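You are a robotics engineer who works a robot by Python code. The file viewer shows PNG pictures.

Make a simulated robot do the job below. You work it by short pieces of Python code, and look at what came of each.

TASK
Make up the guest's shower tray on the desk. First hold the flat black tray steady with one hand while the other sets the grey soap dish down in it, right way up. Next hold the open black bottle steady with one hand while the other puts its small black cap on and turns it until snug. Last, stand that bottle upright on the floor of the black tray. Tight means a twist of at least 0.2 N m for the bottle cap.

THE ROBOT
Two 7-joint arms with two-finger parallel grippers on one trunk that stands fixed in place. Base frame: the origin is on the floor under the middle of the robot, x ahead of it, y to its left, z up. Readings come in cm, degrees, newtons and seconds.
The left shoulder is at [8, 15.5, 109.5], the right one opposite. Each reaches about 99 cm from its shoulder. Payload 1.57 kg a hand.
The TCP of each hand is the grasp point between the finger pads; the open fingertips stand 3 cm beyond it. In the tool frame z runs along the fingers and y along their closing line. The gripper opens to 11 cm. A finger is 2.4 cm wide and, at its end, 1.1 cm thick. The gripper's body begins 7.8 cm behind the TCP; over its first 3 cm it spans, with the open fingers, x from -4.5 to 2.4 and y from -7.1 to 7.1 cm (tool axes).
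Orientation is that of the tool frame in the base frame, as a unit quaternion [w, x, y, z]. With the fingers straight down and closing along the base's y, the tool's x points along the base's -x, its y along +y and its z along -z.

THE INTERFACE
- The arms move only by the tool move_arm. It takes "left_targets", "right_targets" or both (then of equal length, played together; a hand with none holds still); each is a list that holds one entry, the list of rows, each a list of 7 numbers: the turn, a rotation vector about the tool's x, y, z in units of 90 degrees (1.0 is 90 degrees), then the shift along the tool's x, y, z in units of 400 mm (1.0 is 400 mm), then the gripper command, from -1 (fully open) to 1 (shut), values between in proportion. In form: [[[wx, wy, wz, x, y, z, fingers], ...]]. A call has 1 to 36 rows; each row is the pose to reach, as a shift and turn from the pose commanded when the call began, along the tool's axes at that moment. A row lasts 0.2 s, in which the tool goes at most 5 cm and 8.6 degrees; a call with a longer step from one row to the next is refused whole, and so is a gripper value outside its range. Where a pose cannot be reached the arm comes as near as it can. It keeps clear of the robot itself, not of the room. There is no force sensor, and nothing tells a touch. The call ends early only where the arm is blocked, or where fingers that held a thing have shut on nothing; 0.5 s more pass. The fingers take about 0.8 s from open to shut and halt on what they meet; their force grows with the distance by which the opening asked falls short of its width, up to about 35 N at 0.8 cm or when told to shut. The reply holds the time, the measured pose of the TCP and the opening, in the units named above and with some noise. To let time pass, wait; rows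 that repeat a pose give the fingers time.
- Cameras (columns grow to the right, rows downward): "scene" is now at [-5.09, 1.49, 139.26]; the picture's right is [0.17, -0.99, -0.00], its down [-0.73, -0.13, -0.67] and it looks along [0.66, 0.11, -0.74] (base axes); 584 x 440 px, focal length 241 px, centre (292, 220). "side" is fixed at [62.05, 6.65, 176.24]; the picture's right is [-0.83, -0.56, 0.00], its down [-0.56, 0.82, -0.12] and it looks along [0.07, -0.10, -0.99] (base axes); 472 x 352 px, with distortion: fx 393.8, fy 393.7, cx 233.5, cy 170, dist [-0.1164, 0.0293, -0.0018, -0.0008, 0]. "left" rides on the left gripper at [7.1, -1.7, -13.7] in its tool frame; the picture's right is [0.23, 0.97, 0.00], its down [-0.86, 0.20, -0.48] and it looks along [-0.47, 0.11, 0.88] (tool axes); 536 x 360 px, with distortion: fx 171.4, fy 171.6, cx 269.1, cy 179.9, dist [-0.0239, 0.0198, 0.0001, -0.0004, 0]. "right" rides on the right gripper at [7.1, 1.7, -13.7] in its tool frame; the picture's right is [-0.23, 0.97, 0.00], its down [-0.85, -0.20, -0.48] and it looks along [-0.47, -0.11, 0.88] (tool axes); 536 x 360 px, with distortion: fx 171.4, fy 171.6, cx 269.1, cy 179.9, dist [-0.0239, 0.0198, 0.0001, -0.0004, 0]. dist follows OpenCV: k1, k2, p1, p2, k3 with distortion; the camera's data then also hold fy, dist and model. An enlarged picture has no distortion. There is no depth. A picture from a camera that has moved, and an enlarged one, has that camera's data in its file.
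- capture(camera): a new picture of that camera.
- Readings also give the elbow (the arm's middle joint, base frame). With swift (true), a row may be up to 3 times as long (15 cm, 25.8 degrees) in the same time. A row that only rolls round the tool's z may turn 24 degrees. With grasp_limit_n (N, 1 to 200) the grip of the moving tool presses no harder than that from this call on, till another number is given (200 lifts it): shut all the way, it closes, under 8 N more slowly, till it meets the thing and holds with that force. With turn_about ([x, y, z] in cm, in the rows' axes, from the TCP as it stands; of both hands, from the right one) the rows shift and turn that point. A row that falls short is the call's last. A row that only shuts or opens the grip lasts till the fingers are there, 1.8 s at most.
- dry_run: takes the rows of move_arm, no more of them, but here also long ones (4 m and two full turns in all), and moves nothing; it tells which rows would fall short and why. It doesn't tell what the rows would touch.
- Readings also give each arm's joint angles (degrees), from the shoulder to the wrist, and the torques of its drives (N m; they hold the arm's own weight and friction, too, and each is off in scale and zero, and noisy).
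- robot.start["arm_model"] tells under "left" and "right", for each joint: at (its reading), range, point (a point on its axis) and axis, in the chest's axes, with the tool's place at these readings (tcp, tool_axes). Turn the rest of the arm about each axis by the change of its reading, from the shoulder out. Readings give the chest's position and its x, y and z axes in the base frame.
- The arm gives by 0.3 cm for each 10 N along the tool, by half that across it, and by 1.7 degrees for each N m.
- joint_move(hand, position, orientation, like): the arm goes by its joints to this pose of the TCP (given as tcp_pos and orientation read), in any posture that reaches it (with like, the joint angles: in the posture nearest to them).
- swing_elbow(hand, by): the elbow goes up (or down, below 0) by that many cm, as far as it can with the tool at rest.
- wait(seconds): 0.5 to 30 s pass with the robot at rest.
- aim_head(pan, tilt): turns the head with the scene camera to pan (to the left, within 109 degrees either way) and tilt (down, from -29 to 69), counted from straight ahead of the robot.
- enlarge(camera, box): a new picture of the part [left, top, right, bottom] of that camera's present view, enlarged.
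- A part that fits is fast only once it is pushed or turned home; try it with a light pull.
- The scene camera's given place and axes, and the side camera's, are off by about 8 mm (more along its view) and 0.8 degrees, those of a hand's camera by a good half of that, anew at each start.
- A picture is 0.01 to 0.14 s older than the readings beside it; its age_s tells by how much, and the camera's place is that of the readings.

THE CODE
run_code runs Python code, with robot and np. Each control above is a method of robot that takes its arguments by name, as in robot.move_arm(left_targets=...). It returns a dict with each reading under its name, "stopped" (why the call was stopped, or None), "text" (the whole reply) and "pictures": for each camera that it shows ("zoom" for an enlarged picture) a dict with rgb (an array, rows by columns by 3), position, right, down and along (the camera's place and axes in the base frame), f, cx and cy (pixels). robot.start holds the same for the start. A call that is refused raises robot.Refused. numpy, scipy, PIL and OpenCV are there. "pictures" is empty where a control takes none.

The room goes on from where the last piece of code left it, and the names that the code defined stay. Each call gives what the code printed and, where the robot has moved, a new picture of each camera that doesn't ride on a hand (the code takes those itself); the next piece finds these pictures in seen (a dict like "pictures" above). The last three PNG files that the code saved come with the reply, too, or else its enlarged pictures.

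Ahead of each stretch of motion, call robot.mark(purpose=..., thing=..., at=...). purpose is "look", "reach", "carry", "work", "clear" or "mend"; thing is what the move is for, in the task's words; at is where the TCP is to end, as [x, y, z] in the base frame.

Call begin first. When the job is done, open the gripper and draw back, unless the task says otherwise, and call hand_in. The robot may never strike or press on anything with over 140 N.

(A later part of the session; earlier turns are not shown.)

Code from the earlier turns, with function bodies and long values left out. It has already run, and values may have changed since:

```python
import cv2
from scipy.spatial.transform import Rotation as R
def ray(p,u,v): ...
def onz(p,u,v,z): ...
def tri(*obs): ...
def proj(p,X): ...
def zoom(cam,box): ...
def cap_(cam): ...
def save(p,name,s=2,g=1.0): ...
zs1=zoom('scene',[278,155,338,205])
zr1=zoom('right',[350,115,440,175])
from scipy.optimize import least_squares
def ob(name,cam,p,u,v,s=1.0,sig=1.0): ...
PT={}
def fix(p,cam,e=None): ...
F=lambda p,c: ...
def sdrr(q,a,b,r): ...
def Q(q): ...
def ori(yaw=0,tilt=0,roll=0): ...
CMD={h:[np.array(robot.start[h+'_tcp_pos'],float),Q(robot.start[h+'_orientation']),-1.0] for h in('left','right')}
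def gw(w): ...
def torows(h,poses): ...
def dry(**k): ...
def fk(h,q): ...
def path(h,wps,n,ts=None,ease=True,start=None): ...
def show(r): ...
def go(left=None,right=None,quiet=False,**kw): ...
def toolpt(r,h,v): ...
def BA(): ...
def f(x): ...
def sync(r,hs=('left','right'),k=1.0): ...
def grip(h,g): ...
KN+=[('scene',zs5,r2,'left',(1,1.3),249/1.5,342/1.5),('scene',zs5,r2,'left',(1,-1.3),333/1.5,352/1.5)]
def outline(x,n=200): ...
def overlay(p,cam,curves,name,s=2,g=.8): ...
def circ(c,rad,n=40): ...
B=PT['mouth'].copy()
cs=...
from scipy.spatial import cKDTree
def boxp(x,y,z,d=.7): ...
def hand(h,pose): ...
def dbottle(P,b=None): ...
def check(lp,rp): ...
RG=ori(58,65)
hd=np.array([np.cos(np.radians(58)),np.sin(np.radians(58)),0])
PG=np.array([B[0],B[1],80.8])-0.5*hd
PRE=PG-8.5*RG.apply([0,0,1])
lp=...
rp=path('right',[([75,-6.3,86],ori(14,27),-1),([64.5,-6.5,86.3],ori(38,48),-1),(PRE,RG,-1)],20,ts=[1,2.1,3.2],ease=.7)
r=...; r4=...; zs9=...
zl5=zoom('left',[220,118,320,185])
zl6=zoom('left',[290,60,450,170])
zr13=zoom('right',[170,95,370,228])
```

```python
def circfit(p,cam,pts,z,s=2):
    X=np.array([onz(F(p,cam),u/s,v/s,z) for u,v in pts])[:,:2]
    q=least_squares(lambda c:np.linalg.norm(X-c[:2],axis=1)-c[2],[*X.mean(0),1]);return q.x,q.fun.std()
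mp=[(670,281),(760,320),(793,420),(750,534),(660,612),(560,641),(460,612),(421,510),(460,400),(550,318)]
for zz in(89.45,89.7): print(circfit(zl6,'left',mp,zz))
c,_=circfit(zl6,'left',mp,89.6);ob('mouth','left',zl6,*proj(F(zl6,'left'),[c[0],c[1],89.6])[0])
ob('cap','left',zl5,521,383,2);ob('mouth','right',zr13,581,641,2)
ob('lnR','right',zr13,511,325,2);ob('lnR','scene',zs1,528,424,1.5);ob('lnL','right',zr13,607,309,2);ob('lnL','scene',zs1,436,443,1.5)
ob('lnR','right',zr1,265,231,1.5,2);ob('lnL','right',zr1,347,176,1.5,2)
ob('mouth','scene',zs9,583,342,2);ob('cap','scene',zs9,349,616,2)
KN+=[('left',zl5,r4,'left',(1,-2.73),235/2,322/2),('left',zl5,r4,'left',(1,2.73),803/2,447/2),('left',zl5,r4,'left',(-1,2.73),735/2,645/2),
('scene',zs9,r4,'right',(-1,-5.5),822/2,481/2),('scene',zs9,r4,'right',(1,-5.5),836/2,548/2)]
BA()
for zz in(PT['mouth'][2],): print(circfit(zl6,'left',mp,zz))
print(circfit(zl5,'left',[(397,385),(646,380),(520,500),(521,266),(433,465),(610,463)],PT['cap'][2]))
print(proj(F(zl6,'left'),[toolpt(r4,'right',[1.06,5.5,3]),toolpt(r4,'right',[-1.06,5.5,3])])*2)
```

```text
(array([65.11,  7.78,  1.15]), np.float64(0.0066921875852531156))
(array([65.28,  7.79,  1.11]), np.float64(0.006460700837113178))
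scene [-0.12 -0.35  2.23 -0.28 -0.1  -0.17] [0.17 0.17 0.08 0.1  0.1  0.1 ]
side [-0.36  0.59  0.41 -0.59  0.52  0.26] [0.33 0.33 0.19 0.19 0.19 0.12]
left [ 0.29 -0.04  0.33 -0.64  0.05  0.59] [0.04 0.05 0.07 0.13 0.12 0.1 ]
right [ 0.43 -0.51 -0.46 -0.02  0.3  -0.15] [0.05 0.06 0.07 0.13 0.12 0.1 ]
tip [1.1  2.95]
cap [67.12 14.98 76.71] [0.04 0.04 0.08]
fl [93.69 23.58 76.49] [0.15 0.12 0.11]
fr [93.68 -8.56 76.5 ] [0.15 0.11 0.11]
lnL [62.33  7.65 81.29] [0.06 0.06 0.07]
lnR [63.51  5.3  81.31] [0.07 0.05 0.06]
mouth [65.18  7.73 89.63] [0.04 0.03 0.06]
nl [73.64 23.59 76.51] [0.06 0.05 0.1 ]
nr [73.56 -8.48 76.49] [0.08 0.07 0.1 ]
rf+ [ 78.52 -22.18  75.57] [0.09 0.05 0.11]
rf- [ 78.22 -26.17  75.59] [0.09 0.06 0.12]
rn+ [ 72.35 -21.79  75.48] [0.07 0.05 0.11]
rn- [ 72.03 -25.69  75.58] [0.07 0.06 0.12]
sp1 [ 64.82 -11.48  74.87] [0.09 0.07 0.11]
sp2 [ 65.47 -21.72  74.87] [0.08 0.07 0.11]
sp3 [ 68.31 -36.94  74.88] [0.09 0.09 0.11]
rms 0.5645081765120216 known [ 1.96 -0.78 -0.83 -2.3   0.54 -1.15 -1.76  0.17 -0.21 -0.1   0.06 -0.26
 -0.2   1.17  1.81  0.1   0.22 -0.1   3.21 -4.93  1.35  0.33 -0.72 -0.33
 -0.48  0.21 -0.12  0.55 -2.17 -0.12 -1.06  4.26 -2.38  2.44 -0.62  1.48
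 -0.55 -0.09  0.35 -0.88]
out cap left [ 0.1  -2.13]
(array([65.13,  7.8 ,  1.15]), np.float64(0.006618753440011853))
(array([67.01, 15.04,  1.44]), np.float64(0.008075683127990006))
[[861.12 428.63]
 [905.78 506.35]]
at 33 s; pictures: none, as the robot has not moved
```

```python
B=np.array([65.17,7.75,89.65])
lp=path('left',[([67.0,15.06,78.32],ori(102,0),gw(4.6))],6)
check(lp[-2:],None)
robot.mark(purpose='reach',thing='small black cap',at=[67.05,15.0,78.35])
r=go(left=lp);r5=r
zl7=zoom('left',[220,108,320,175]);zs10=zoom('scene',[272,150,332,200]);L4=cap_('left')
overlay(zl7,'left',[circ(toolpt(r,'left',[0,0,r['left_tcp_pos'][2]-76.7]),1.45)],'a.png',2,.7);save(zs10,'b.png',1.5,.6);save(L4,'l.png',1.5,.7)
```

```text
[67.02 15.05 78.65] [60.89  0.71 84.39] bottle 1.9 4.6  minz 75.6 80.7  hands 6.8  step 0.0 0.0
[67.   15.06 78.32] [60.89  0.71 84.39] bottle 1.8 4.6  minz 75.3 80.7  hands 6.7  step 0.0 0.0
t 34.3 stopped None
left [67.04, 15.03, 78.51] err [ 0.04 -0.03  0.19] rot err [ 0.16  0.02 -0.09] w 4.75 
  q [-14.5, 58.4, -23.3, 87.2, 17.0, 37.7, 90.2] 
  tau [-3.21, -23.93, -2.22, -4.61, -0.05, -0.04, 0.15]
right [60.87, 0.74, 84.39] err [-0.02  0.03 -0.  ] rot err [0.05 0.07 0.28] w 10.97 
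  q [28.0, 57.4, 24.7, 120.9, -66.3, -36.7, -11.0] 
  tau [-2.83, -18.7, 4.88, -1.01, -0.15, -0.95, -0.03]
at 34 s; pictures: scene, side, a.png, b.png, l.png
```

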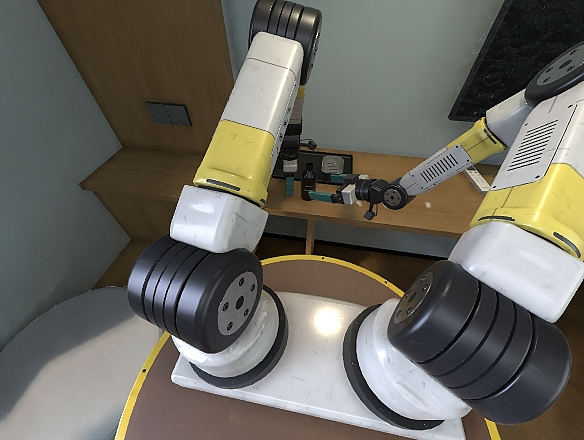

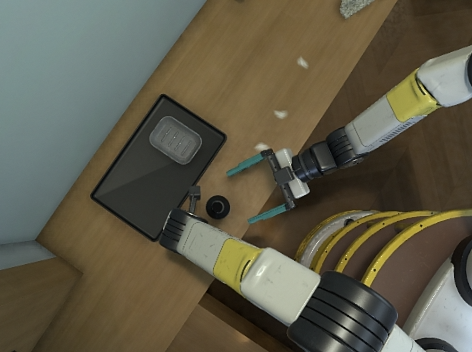

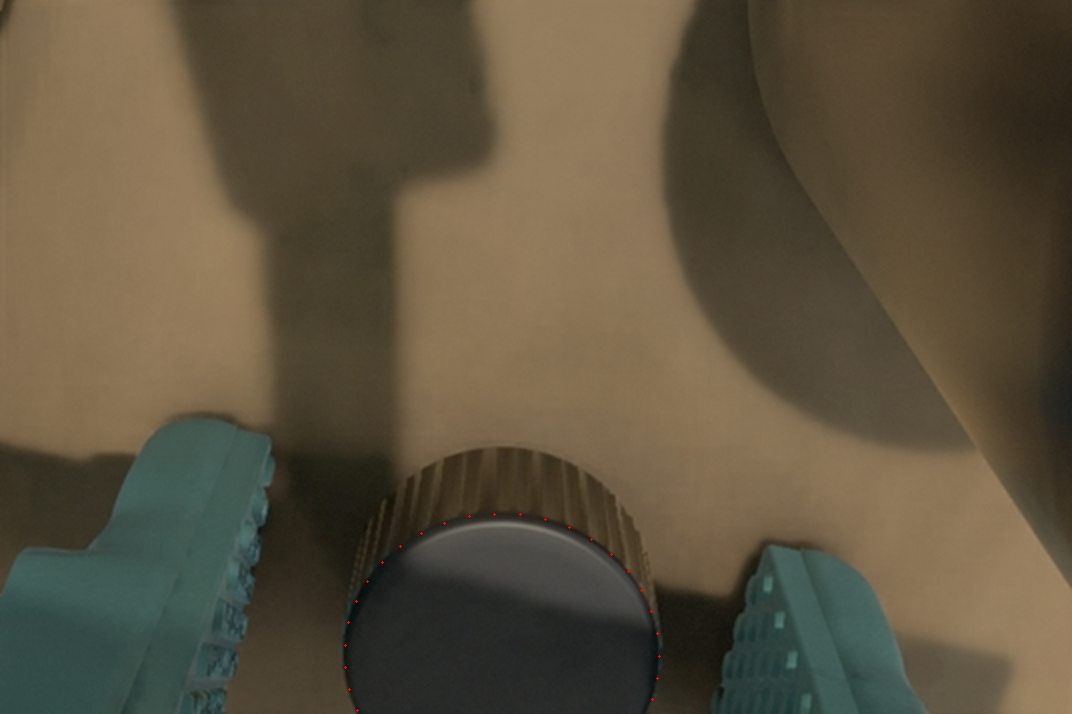

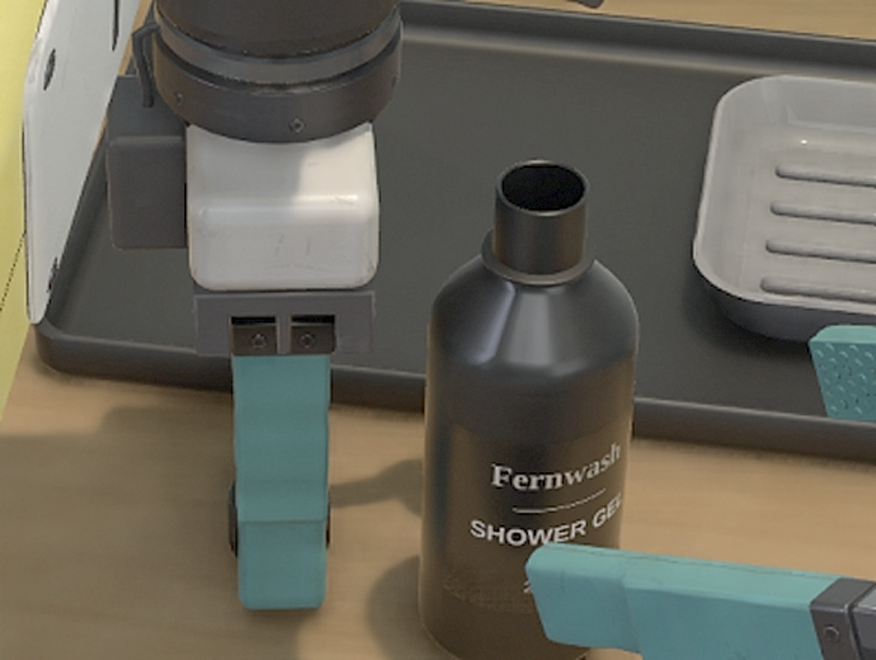

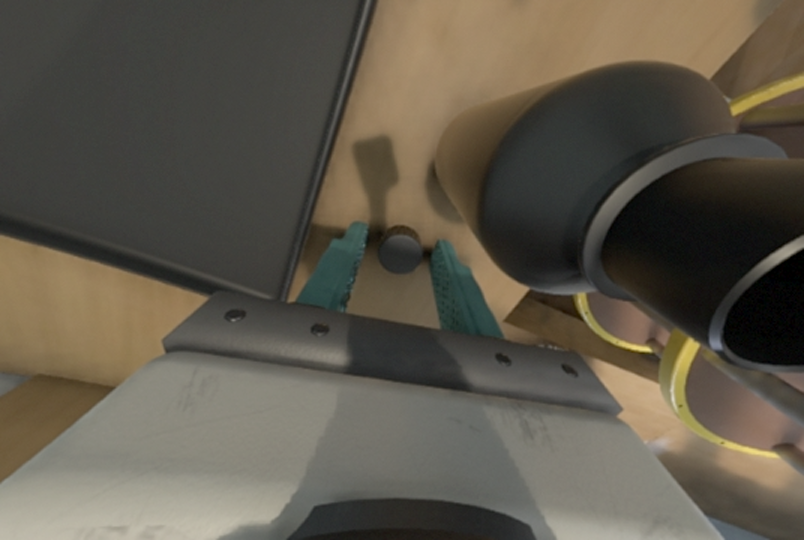

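```python
gc=gw(2.15)
r=go(left=grip('left',gc));r6=r
zl8=zoom('left',[220,130,320,197]);overlay(zl8,'left',[circ(toolpt(r,'left',[0,0,r['left_tcp_pos'][2]-76.7]),1.45)],'a.png',2,.7)
PG=np.array([B[0],B[1],81.0])-0.5*hd
lp=path('left',[([67.0,15.06,84],ori(103,0),gc),([66.8,14.2,92.5],ori(135,0),gc),([65.17,7.75,95.6],ori(170,0),gc)],17,ts=[3.3,9,15],ease=.6)
rp=path('right',[(PRE,RG,-1),(PG,RG,gw(9))],17,ts=[3,15],ease=.6)
check(lp,rp);d=dry(left=lp,right=rp)
```

```text
t 35.1 stopped None
left [67.12, 14.89, 78.42] err [ 0.12 -0.17  0.1 ] rot err [ 0.27 -0.22 -0.09] w 2.87 
  q [-14.5, 58.4, -23.3, 87.2, 17.0, 37.8, 90.3] 
  tau [-3.23, -24.08, -2.18, -4.19, -0.04, -0.12, 0.12]
right [60.87, 0.74, 84.39] err [-0.02  0.03 -0.  ] rot err [0.05 0.07 0.28] w 10.97 
  q [28.0, 57.4, 24.7, 120.9, -66.3, -36.7, -10.9] 
  tau [-2.78, -18.76, 4.61, -1.04, -0.13, -0.96, -0.01]
[67.   15.06 79.21] [60.89  0.71 84.39] bottle 2.2 4.6  minz 76.2 80.7  hands 7.0  step 0.1 0.0
[67.   15.06 80.18] [60.89  0.71 84.39] bottle 2.8 4.6  minz 77.2 80.7  hands 7.4  step 0.2 0.0
[67.   15.06 81.3 ] [60.89  0.71 84.39] bottle 2.8 4.6  minz 78.3 80.7  hands 8.0  step 0.2 0.0
[67.   15.06 82.62] [60.89  0.71 84.39] bottle 2.8 4.6  minz 79.6 80.7  hands 8.9  step 0.2 0.0
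[67.   15.06 84.13] [60.89  0.72 84.39] bottle 2.7 4.5  minz 81.1 80.7  hands 9.6  step 0.7 0.0
[66.99 15.02 85.91] [60.95  0.83 84.34] bottle 2.6 4.4  minz 82.9 80.7  hands 9.6  step 5.9 0.0
[66.96 14.9  87.94] [61.11  1.08 84.21] bottle 2.3 4.1  minz 84.9 80.6  hands 9.6  step 6.6 0.0
[66.91 14.69 89.97] [61.36  1.49 83.99] bottle 2.8 3.7  minz 87.0 80.3  hands 9.5  step 7.0 0.0
[66.85 14.42 91.68] [61.71  2.07 83.7 ] bottle 3.2 3.3  minz 88.7 80.0  hands 9.7  step 7.2 0.0
[66.77 14.07 92.8 ] [62.13  2.76 83.34] bottle 2.8 2.8  minz 89.8 79.7  hands 9.7  step 7.1 0.0
[66.59 13.36 93.68] [62.6   3.53 82.95] bottle 2.3 2.3  minz 90.7 79.3  hands 9.6  step 6.8 0.0
[66.34 12.36 94.39] [63.08  4.32 82.54] bottle 2.1 2.0  minz 91.4 78.9  hands 9.7  step 6.2 0.0
[66.07 11.28 94.91] [63.53  5.06 82.16] bottle 2.3 1.9  minz 91.9 78.5  hands 9.8  step 5.4 0.0
[65.81 10.25 95.25] [63.94  5.74 81.82] bottle 2.6 1.8  minz 92.3 78.2  hands 8.8  step 4.5 0.0
[65.57  9.33 95.46] [64.3   6.32 81.51] bottle 2.8 1.8  minz 92.5 77.9  hands 7.3  step 3.8 0.0
[65.36  8.51 95.56] [64.61  6.84 81.25] bottle 2.9 1.7  minz 92.6 77.6  hands 6.2  step 3.2 0.0
[65.17  7.75 95.6 ] [64.91  7.33 81.  ] bottle 3.0 1.7  minz 92.6 77.3  hands 5.2  step 2.9 0.0
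every row is in reach
at 35 s; pictures: scene, side, a.png
```

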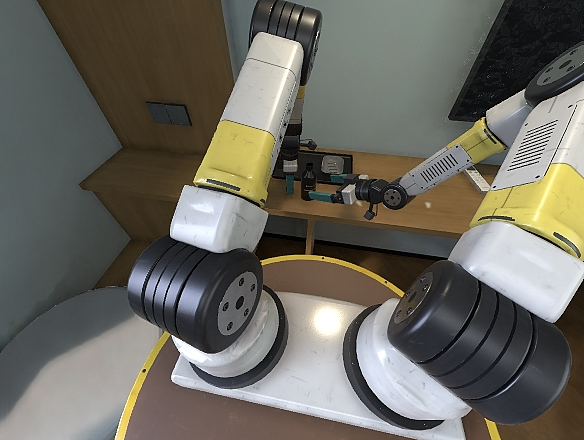

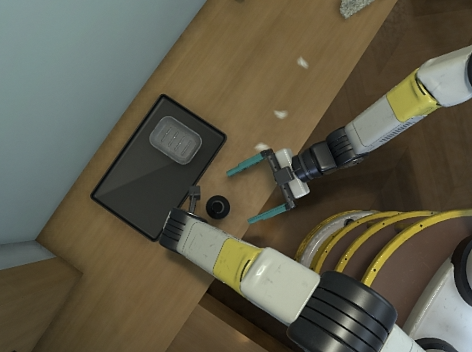

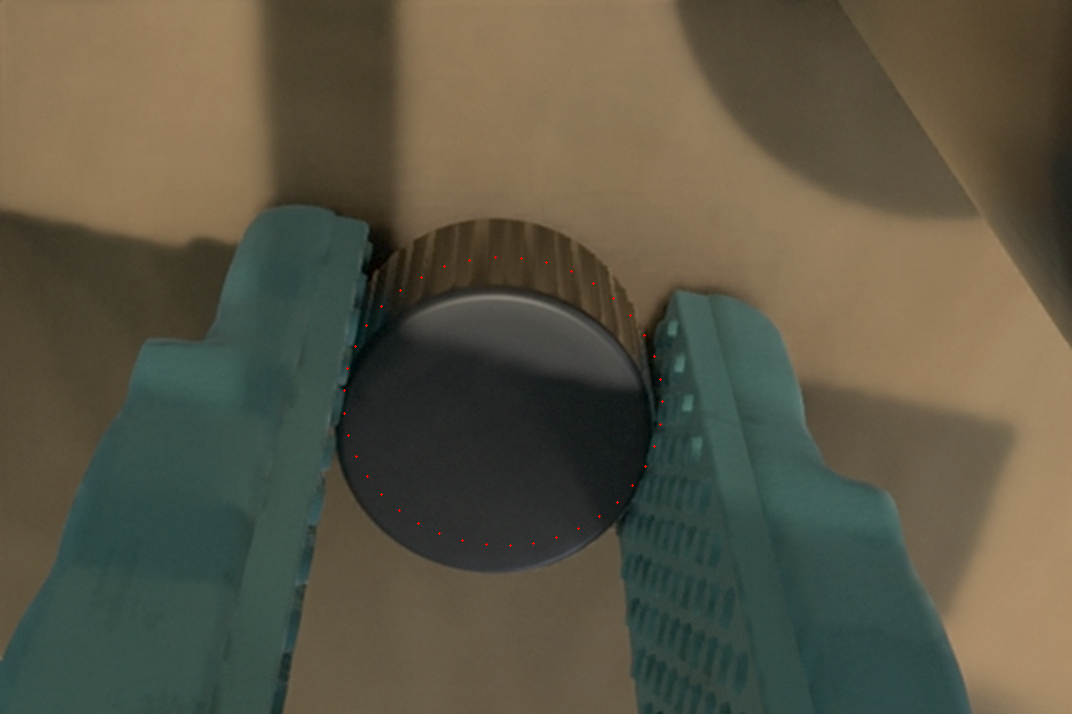

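```python
zs11=zoom('scene',[272,168,312,198]);save(zs11,'a.png',2,.6)
robot.mark(purpose='carry',thing='small black cap to the bottle (left hand); right hand reaches round the open black bottle',at=[65.17,7.75,93.2])
r=go(left=lp,right=rp);r7=r
zl9=zoom('left',[220,115,320,182]);save(zl9,'b.png',2,.6)
zr14=zoom('right',[150,70,390,230]);overlay(zr14,'right',[circ(toolpt(r,'right',[0,0,0])+0.5*hd+[0,0,dz],2.78) for dz in(-5.8,-3,0,2)],'c.png',2,.6)
```

```text
t 39.1 stopped None
left [65.28, 7.62, 95.57] err [ 0.11 -0.13 -0.03] rot err [-0.01 -0.11 -0.24] w 2.86 
  q [-38.2, 48.2, -46.2, 88.9, 28.2, 57.1, 157.3] 
  tau [-2.51, -19.85, -4.04, -5.8, -0.02, -0.1, 0.12]
right [64.95, 7.46, 80.95] err [ 0.04  0.13 -0.05] rot err [-0.28 -0.07  0.12] w 8.99 
  q [19.3, 65.7, 25.1, 110.5, -59.6, -34.6, -13.4] 
  tau [-2.98, -20.8, 4.91, -0.98, -0.08, -0.99, -0.02]
at 39 s; pictures: scene, side, a.png, b.png, c.png
```

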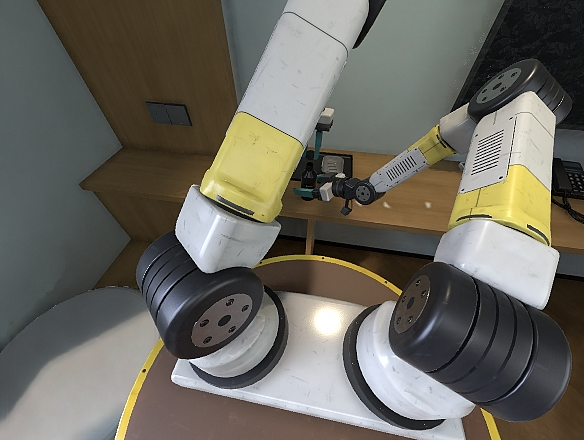

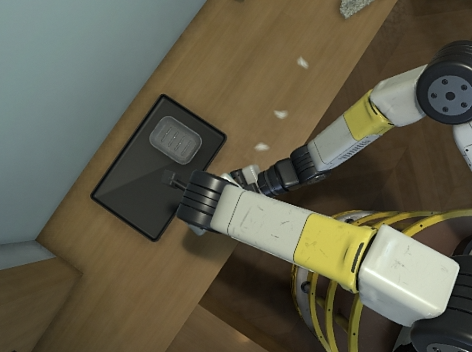

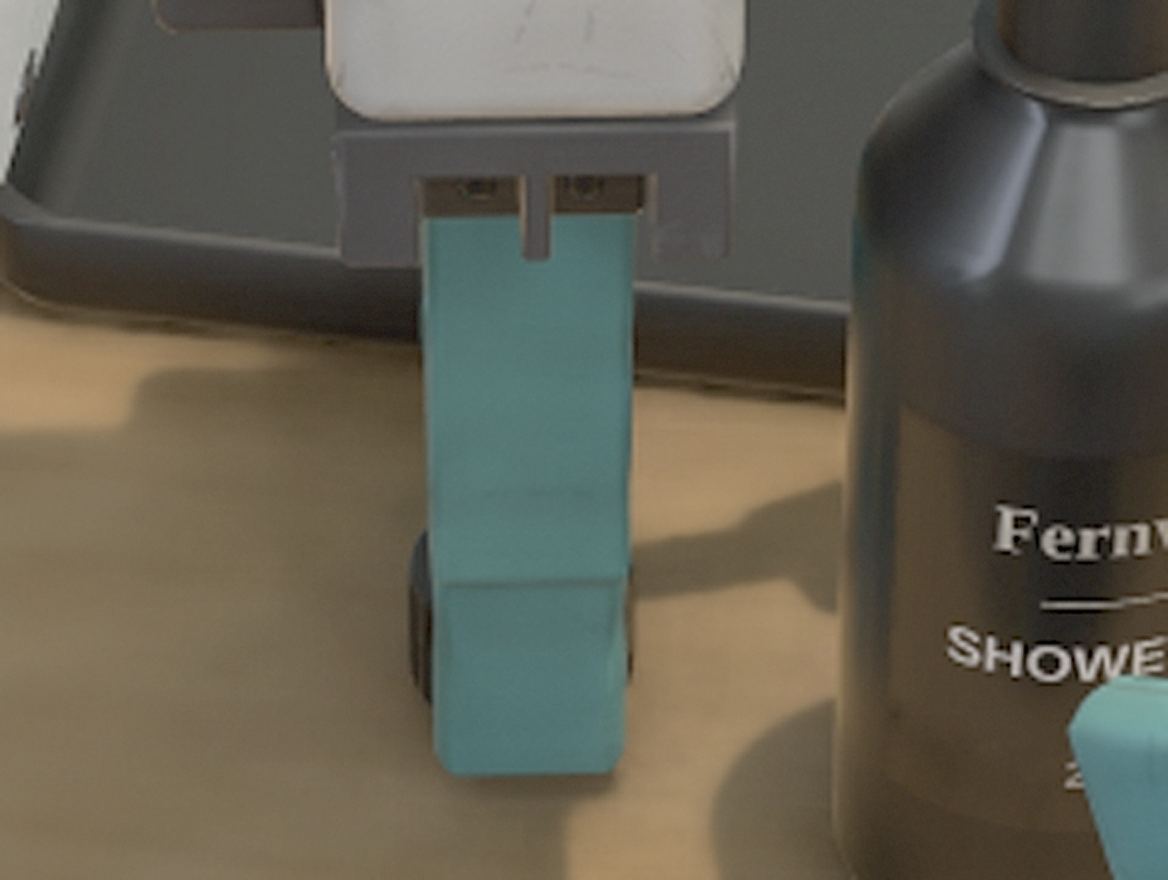

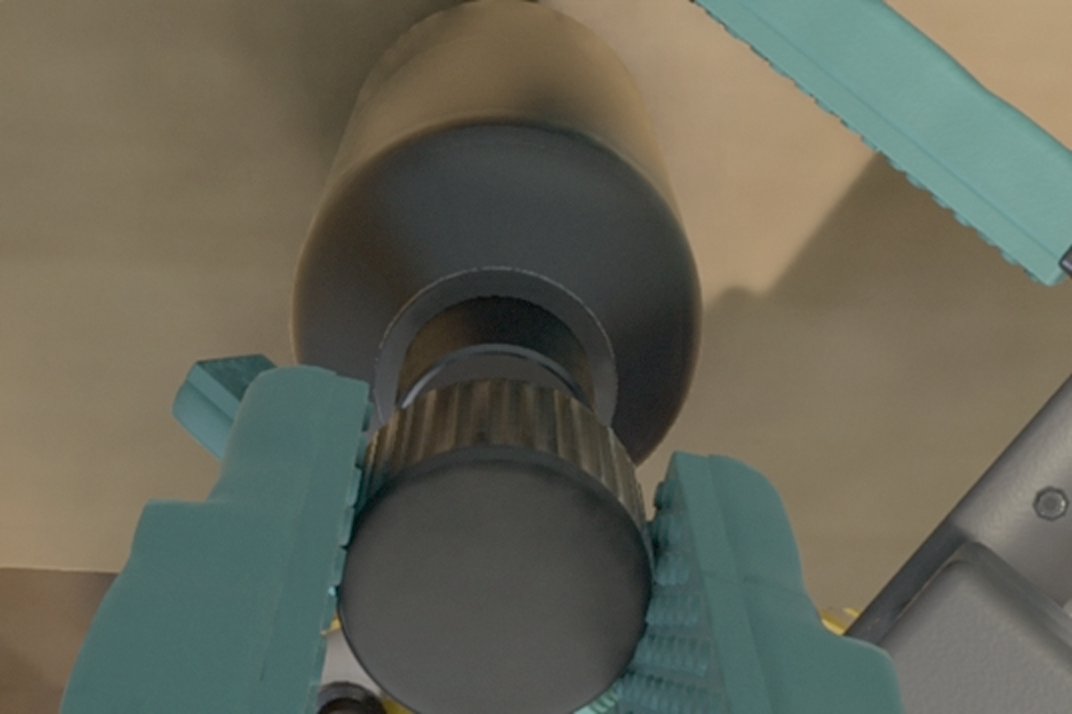

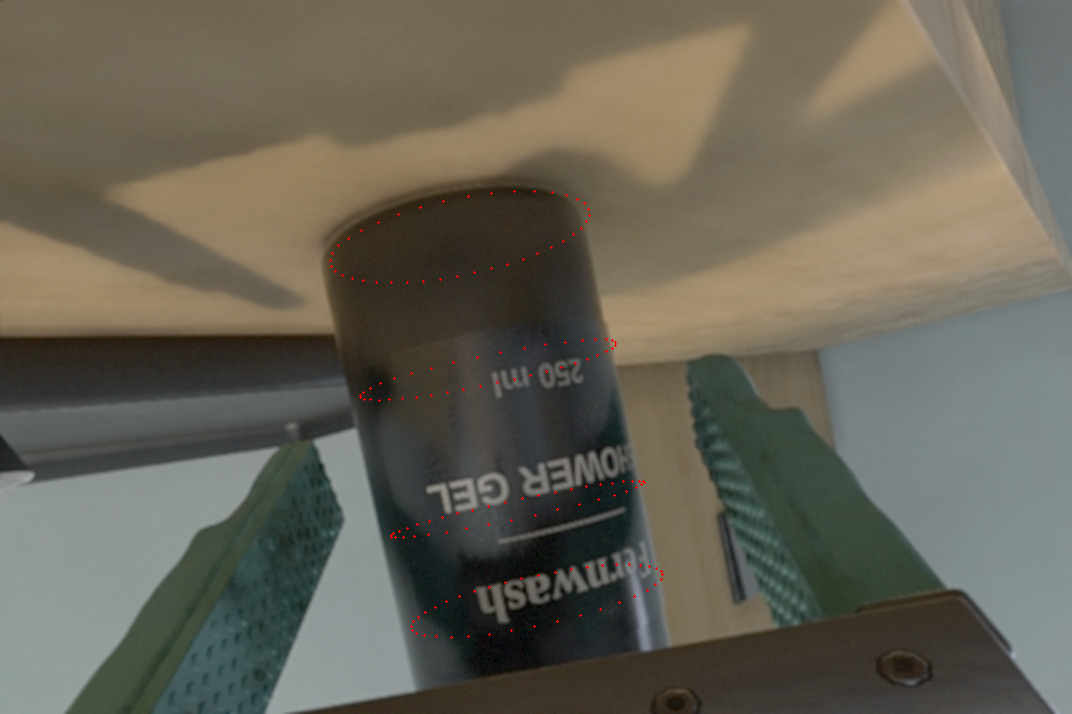

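```python
robot.mark(purpose='reach',thing='open black bottle, hold it steady',at=[65.0,7.26,81.0])
pg=PG+RG.apply([0,-0.12,0])
r=go(right=[(pg,RG,gw(w)) for w in(7.5,6.4,5.8,5.2,4.5,4.5)]);r8=r
zl10=zoom('left',[220,115,320,182]);zs12=zoom('scene',[285,138,345,205]);zr15=zoom('right',[150,70,390,230])
ax=lambda z:toolpt(r,'left',[0,0,r['left_tcp_pos'][2]-z])
overlay(zl10,'left',[circ(toolpt(r,'left',[0,0,1.7]),1.45),circ(toolpt(r,'left',[0,0,3.45]),1.45),circ(ax(89.65),1.17),circ(ax(87.7),1.5),circ(ax(85.3),2.78)],'a.png',2,.6);save(zs12,'b.png',2,.6);save(zr15,'c.png',2,.6)
```

```text
t 40.8 stopped None
left [65.28, 7.63, 95.56] err [ 0.11 -0.12 -0.04] rot err [-0.    0.   -0.13] w 2.86 
  q [-38.2, 48.2, -46.1, 88.9, 28.2, 57.1, 157.3] 
  tau [-2.75, -20.24, -4.54, -5.5, -0.06, -0.13, 0.13]
right [64.97, 7.31, 80.95] err [-0.04  0.05 -0.05] rot err [-0.27  0.14  0.06] w 5.53 
  q [19.4, 65.6, 25.2, 110.4, -59.8, -34.4, -13.1] 
  tau [-2.15, -19.03, 4.13, -1.59, 0.0, -0.51, -0.06]
at 41 s; pictures: scene, side, a.png, b.png, c.png
```

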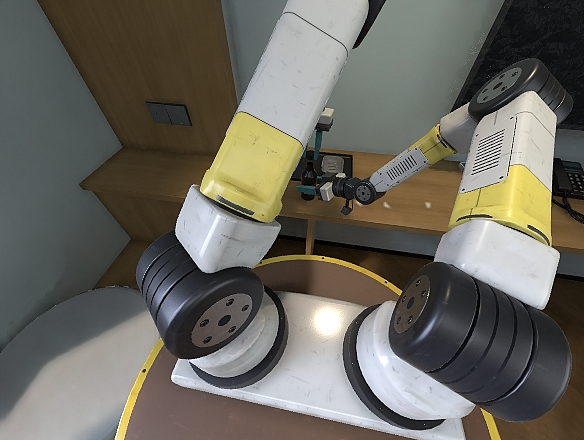

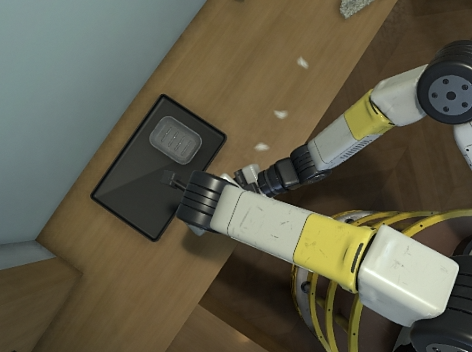

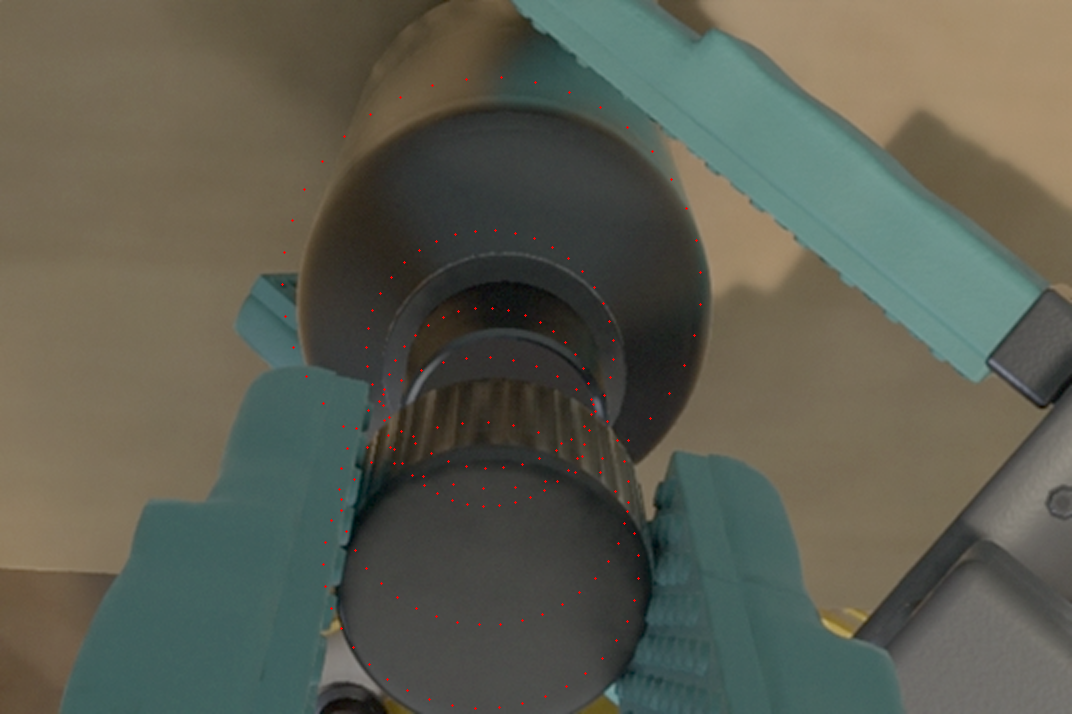

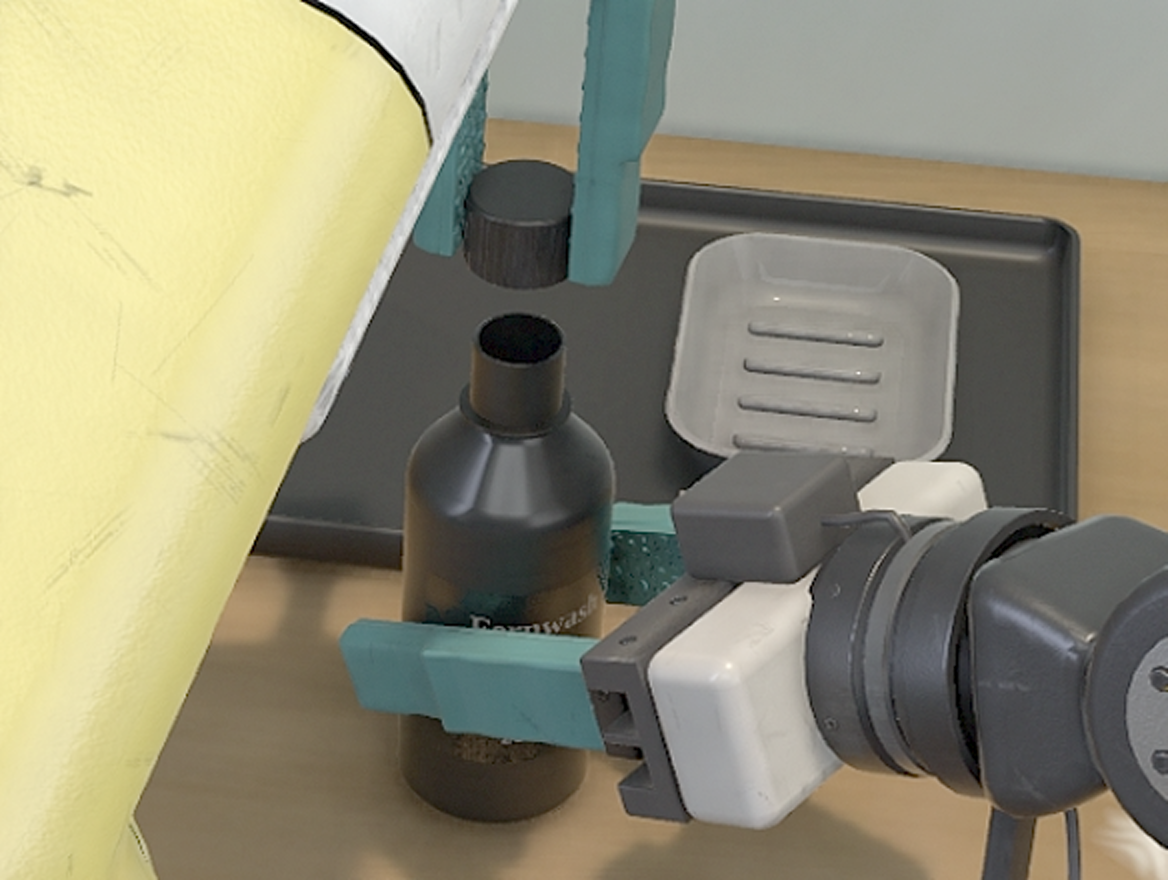

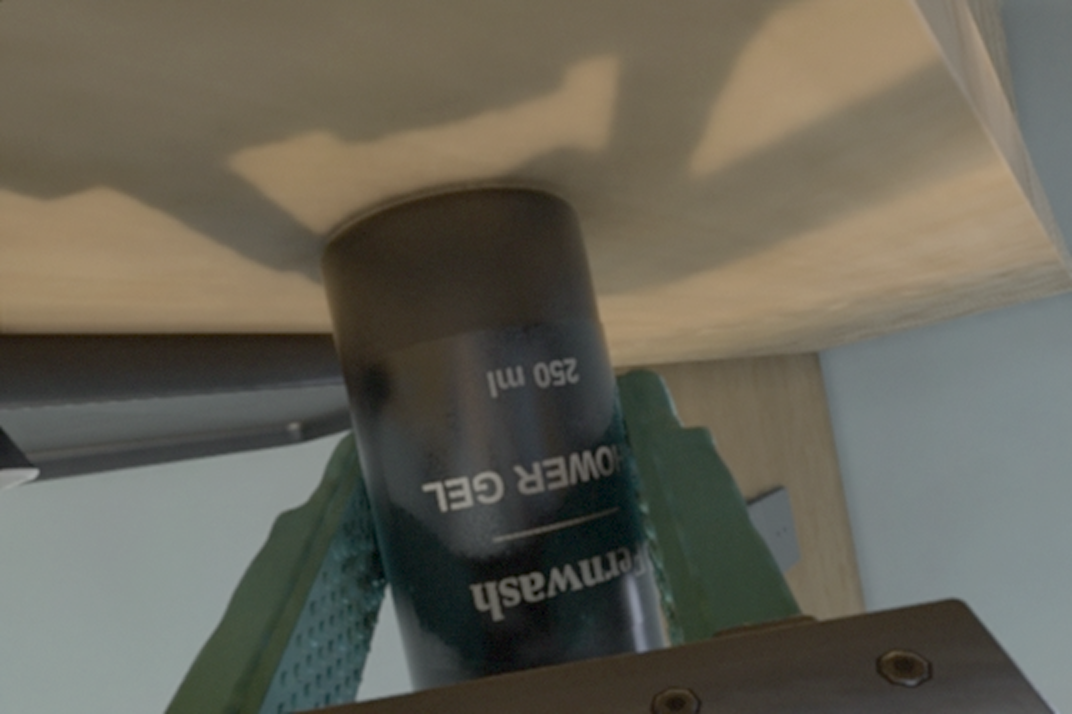

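```python
def circ3(views,x0):
    def f(x):
        return [np.linalg.norm(onz(F(p,c),u/2,v/2,x[2])[:2]-x[:2])-x[3] for p,c,pts in views for u,v in pts]
    q=least_squares(f,x0);return q.x,round(q.fun.std(),3)
cq=circ3([(zl10,'left',[(338,588),(652,585),(495,445),(385,487),(605,487),(385,691),(606,690)]),(zs12,'scene',[(467,190),(523,159),(521,222),(484,168),(561,168),(482,212),(560,213)])],[65,7.7,93.8,1.45])
mq=circ3([(zl10,'left',[(406,400),(440,350),(500,328),(560,343),(595,382),(607,420)]),(zs12,'scene',[(474,338),(566,341),(521,312),(519,366)])],[65,7.7,89.6,1.17])
print(cq,mq,mq[0][:3]-cq[0][:3])
print('cap in tool',Q(r8['left_orientation']).inv().apply(cq[0][:3]-r8['left_tcp_pos']))
print([l for l in r7['text'].split('\n') if 'allow' in l])
p=np.array([65.1,7.7,91.8])
d=dry(left=[(p,ori(170,0,a),gc) for a in range(0,361,20)])
check([(p,ori(170,0,a),gc) for a in range(0,361,30)],None)
```

```text
(array([65.18,  7.66, 94.16,  1.44]), np.float64(0.145)) (array([65.09,  7.55, 89.87,  1.19]), np.float64(0.106)) [-0.09 -0.11 -4.29]
cap in tool [-0.1  -0.01  1.4 ]
["left joints allow a turn about the tool's z of: [360.0, -40.0]", "right joints allow a turn about the tool's z of: [350.0, -250.0]"]
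left hand would fall short: row 11, 12, 13, 14, 15, 16, 17 (row 11: joint 7 at its end (1 is at the shoulder); short by 0.2 cm and 116.0 degrees; another posture of the arm reaches the last pose)
[65.1  7.7 91.8] [65.01  7.26 81.  ] bottle -0.2 -0.7  minz 88.8 77.3  hands 4.0  step 0.0 0.0
[65.1  7.7 91.8] [65.01  7.26 81.  ] bottle -0.2 -0.7  minz 88.8 77.3  hands 4.2  step 30.0 0.0
[65.1  7.7 91.8] [65.01  7.26 81.  ] bottle -0.2 -0.7  minz 88.8 77.3  hands 4.0  step 30.0 0.0
[65.1  7.7 91.8] [65.01  7.26 81.  ] bottle -0.2 -0.7  minz 88.8 77.3  hands 4.6  step 30.0 0.0
[65.1  7.7 91.8] [65.01  7.26 81.  ] bottle -0.1 -0.7  minz 88.8 77.3  hands 5.0  step 30.0 0.0
[65.1  7.7 91.8] [65.01  7.26 81.  ] bottle -0.2 -0.7  minz 88.8 77.3  hands 4.2  step 30.0 0.0
[65.1  7.7 91.8] [65.01  7.26 81.  ] bottle -0.2 -0.7  minz 88.8 77.3  hands 4.0  step 30.0 0.0
[65.1  7.7 91.8] [65.01  7.26 81.  ] bottle -0.2 -0.7  minz 88.8 77.3  hands 4.2  step 30.0 0.0
[65.1  7.7 91.8] [65.01  7.26 81.  ] bottle -0.2 -0.7  minz 88.8 77.3  hands 4.0  step 30.0 0.0
[65.1  7.7 91.8] [65.01  7.26 81.  ] bottle -0.2 -0.7  minz 88.8 77.3  hands 4.6  step 30.0 0.0
[65.1  7.7 91.8] [65.01  7.26 81.  ] bottle -0.1 -0.7  minz 88.8 77.3  hands 5.0  step 30.0 0.0
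[65.1  7.7 91.8] [65.01  7.26 81.  ] bottle -0.2 -0.7  minz 88.8 77.3  hands 4.2  step 30.0 0.0
[65.1  7.7 91.8] [65.01  7.26 81.  ] bottle -0.2 -0.7  minz 88.8 77.3  hands 4.0  step 30.0 0.0
at 41 s; pictures: scene, side
```

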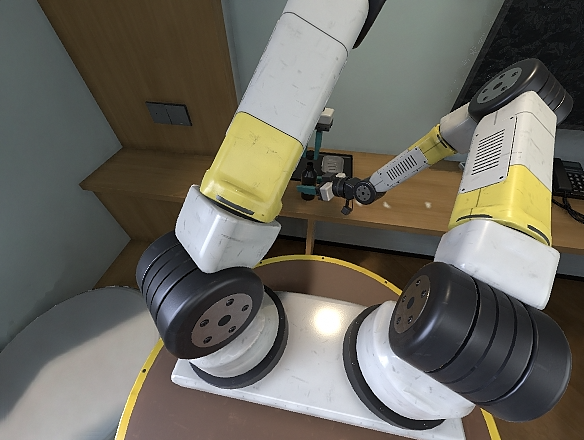

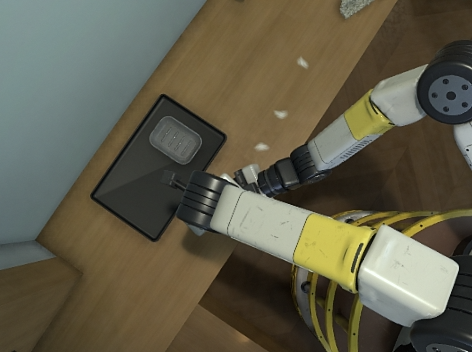

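```python
robot.mark(purpose='carry',thing='small black cap onto the bottle',at=[65.12,7.58,91.8])
cx,cy=65.17-0.09,7.75-0.11
r=go(left=[([cx,cy,z],ori(170,0),gc) for z in(95.2,94.5,93.8,93.2,92.75,92.35,92.05,91.85)]);r9=r
def look(n=''):
    a=zoom('left',[220,120,320,187]);b=zoom('scene',[290,145,345,205])
    A=cv2.resize(a['rgb'],None,fx=1.5,fy=1.5,interpolation=cv2.INTER_CUBIC);Bb=cv2.resize(b['rgb'],(int(584*A.shape[0]/440),A.shape[0]),interpolation=cv2.INTER_CUBIC)
    save(np.hstack([A,Bb]),'v%s.png'%n,1,.55);return a,b
v9=look();zs13=zoom('scene',[292,148,332,178]);save(zs13,'b.png',1.5,.55)
```

```text
t 42.7 stopped None
left [65.16, 7.57, 91.87] err [ 0.08 -0.07  0.02] rot err [ 0.25  0.21 -0.13] w 2.86 
  q [-37.2, 50.8, -44.4, 90.6, 30.0, 52.6, 156.1] 
  tau [-3.3, -20.63, -3.33, -5.1, 0.28, 0.21, 0.11]
right [64.97, 7.17, 81.01] err [-0.04 -0.09  0.01] rot err [-0.18 -0.16 -0.01] w 5.56 
  q [19.5, 65.6, 25.1, 110.5, -59.8, -34.5, -13.3] 
  tau [-3.45, -19.18, 4.47, -1.11, 0.05, -0.42, 0.02]
at 43 s; pictures: scene, side, v.png, b.png
```

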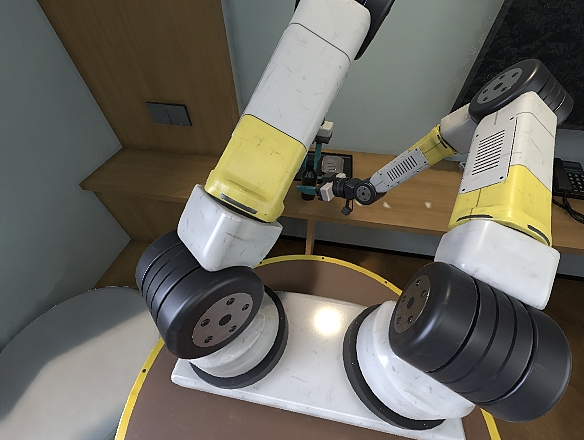

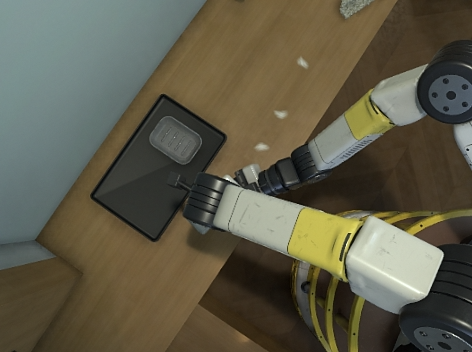

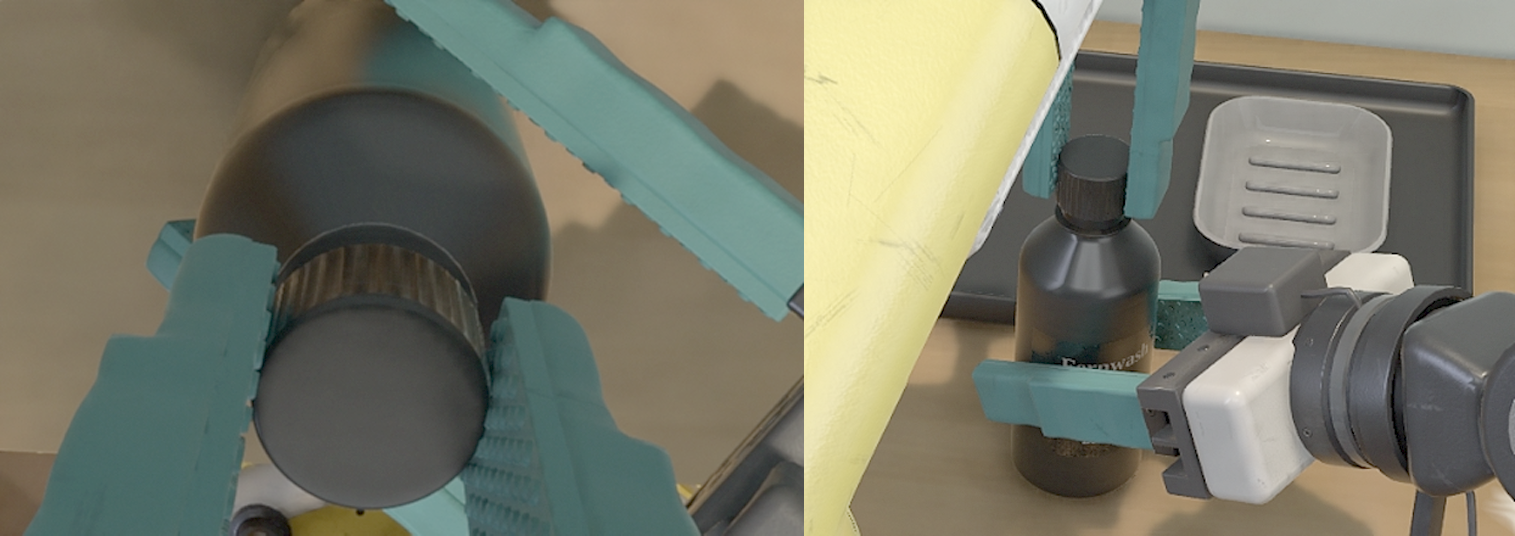

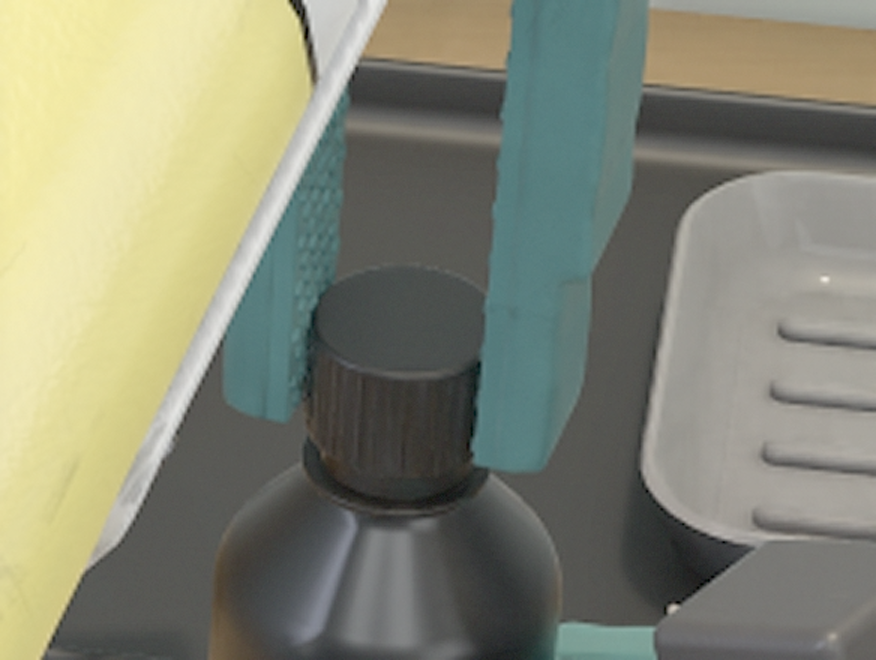

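```python
robot.mark(purpose='work',thing='small black cap, turn it until snug',at=[65.12,7.6,91.4])
ANG=0
def turn(da,dz,step=16):
    global ANG
    n=max(1,int(np.ceil(abs(da)/step)));p0=CMD['left'][0].copy();r0=CMD['left'][1];g=CMD['left'][2]
    r=go(left=[(p0+[0,0,dz*(i+1)/n],r0*R.from_euler('z',da*(i+1)/n,degrees=True),g) for i in range(n)]);ANG+=da;print('ANG',ANG);return r
r=turn(136,-0.3,8.5);v10=look()
```

```text
t 46.3 stopped None
left [65.11, 7.56, 91.7] err [ 0.03 -0.08  0.15] rot err [-0.08 -0.14 -0.3 ] w 2.86 
  q [-16.6, 42.9, -11.4, 90.7, -2.0, 47.9, 43.8] 
  tau [-2.87, -19.39, 0.74, -4.63, 0.02, -0.23, 0.08]
right [64.98, 7.21, 81.01] err [-0.03 -0.05  0.01] rot err [-0.31  0.23  0.09] w 5.55 
  q [19.4, 65.5, 25.1, 110.5, -59.7, -34.3, -13.1] 
  tau [-3.29, -20.37, 5.95, -1.2, -0.41, -1.21, -0.06]
ANG 136
at 46 s; pictures: scene, side, v.png
```

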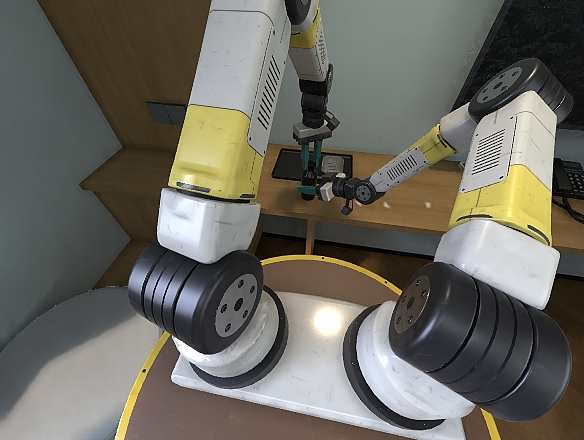

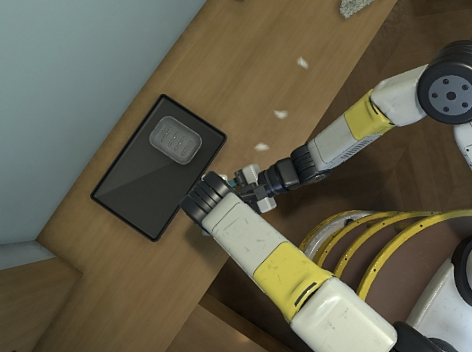

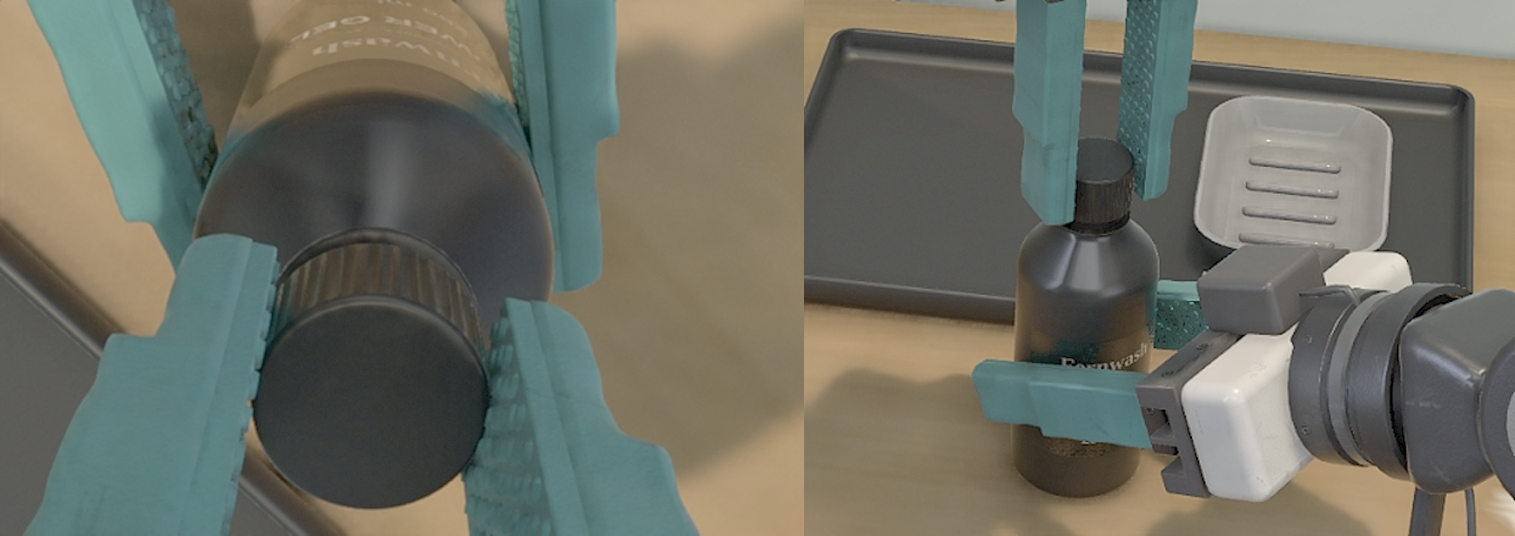

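```python
T0=0.135
r=turn(110,-0.08,8.5)
tw=lambda r:T0-r['left_joint torques'][6]
while tw(r)<0.16 and ANG<335 and not r['stopped']:
    r=turn(17,-0.015,8.5)
print('twist',tw(r),[l for l in r['text'].split('\n') if 'allow' in l]);v11=look()
```

```text
t 49.2 stopped None
left [65.15, 7.63, 91.65] err [ 0.07 -0.01  0.18] rot err [-0.11  0.23 -0.29] w 2.86 
  q [1.1, 43.4, 15.1, 90.8, -25.6, 51.1, -48.6] 
  tau [-3.46, -20.57, 4.29, -4.41, 0.16, -0.26, 0.05]
right [64.97, 7.19, 81.01] err [-0.04 -0.07  0.01] rot err [-0.21  0.12  0.15] w 5.55 
  q [19.5, 65.6, 25.2, 110.6, -59.8, -34.6, -13.2] 
  tau [-3.96, -20.42, 6.38, -0.93, -0.49, -1.12, -0.07]
ANG 246
t 49.9 stopped None
left [65.23, 7.63, 91.53] err [ 0.15 -0.01  0.08] rot err [ 0.    0.   -0.73] w 2.86 
  q [3.8, 44.1, 19.1, 90.6, -28.7, 52.1, -63.2] 
  tau [-3.34, -21.24, 4.42, -4.43, -0.09, -0.29, -0.22]
right [64.99, 7.2, 81.01] err [-0.02 -0.06  0.01] rot err [0.14 0.1  0.41] w 5.55 
  q [19.2, 65.4, 25.0, 110.8, -58.6, -34.8, -13.8] 
  tau [-4.44, -20.88, 5.77, -0.92, -0.48, -1.12, -0.1]
ANG 263
twist 0.355 ["left joints allow a turn about the tool's z of: [130.0, -300.0]"]
at 50 s; pictures: scene, side, v.png
```

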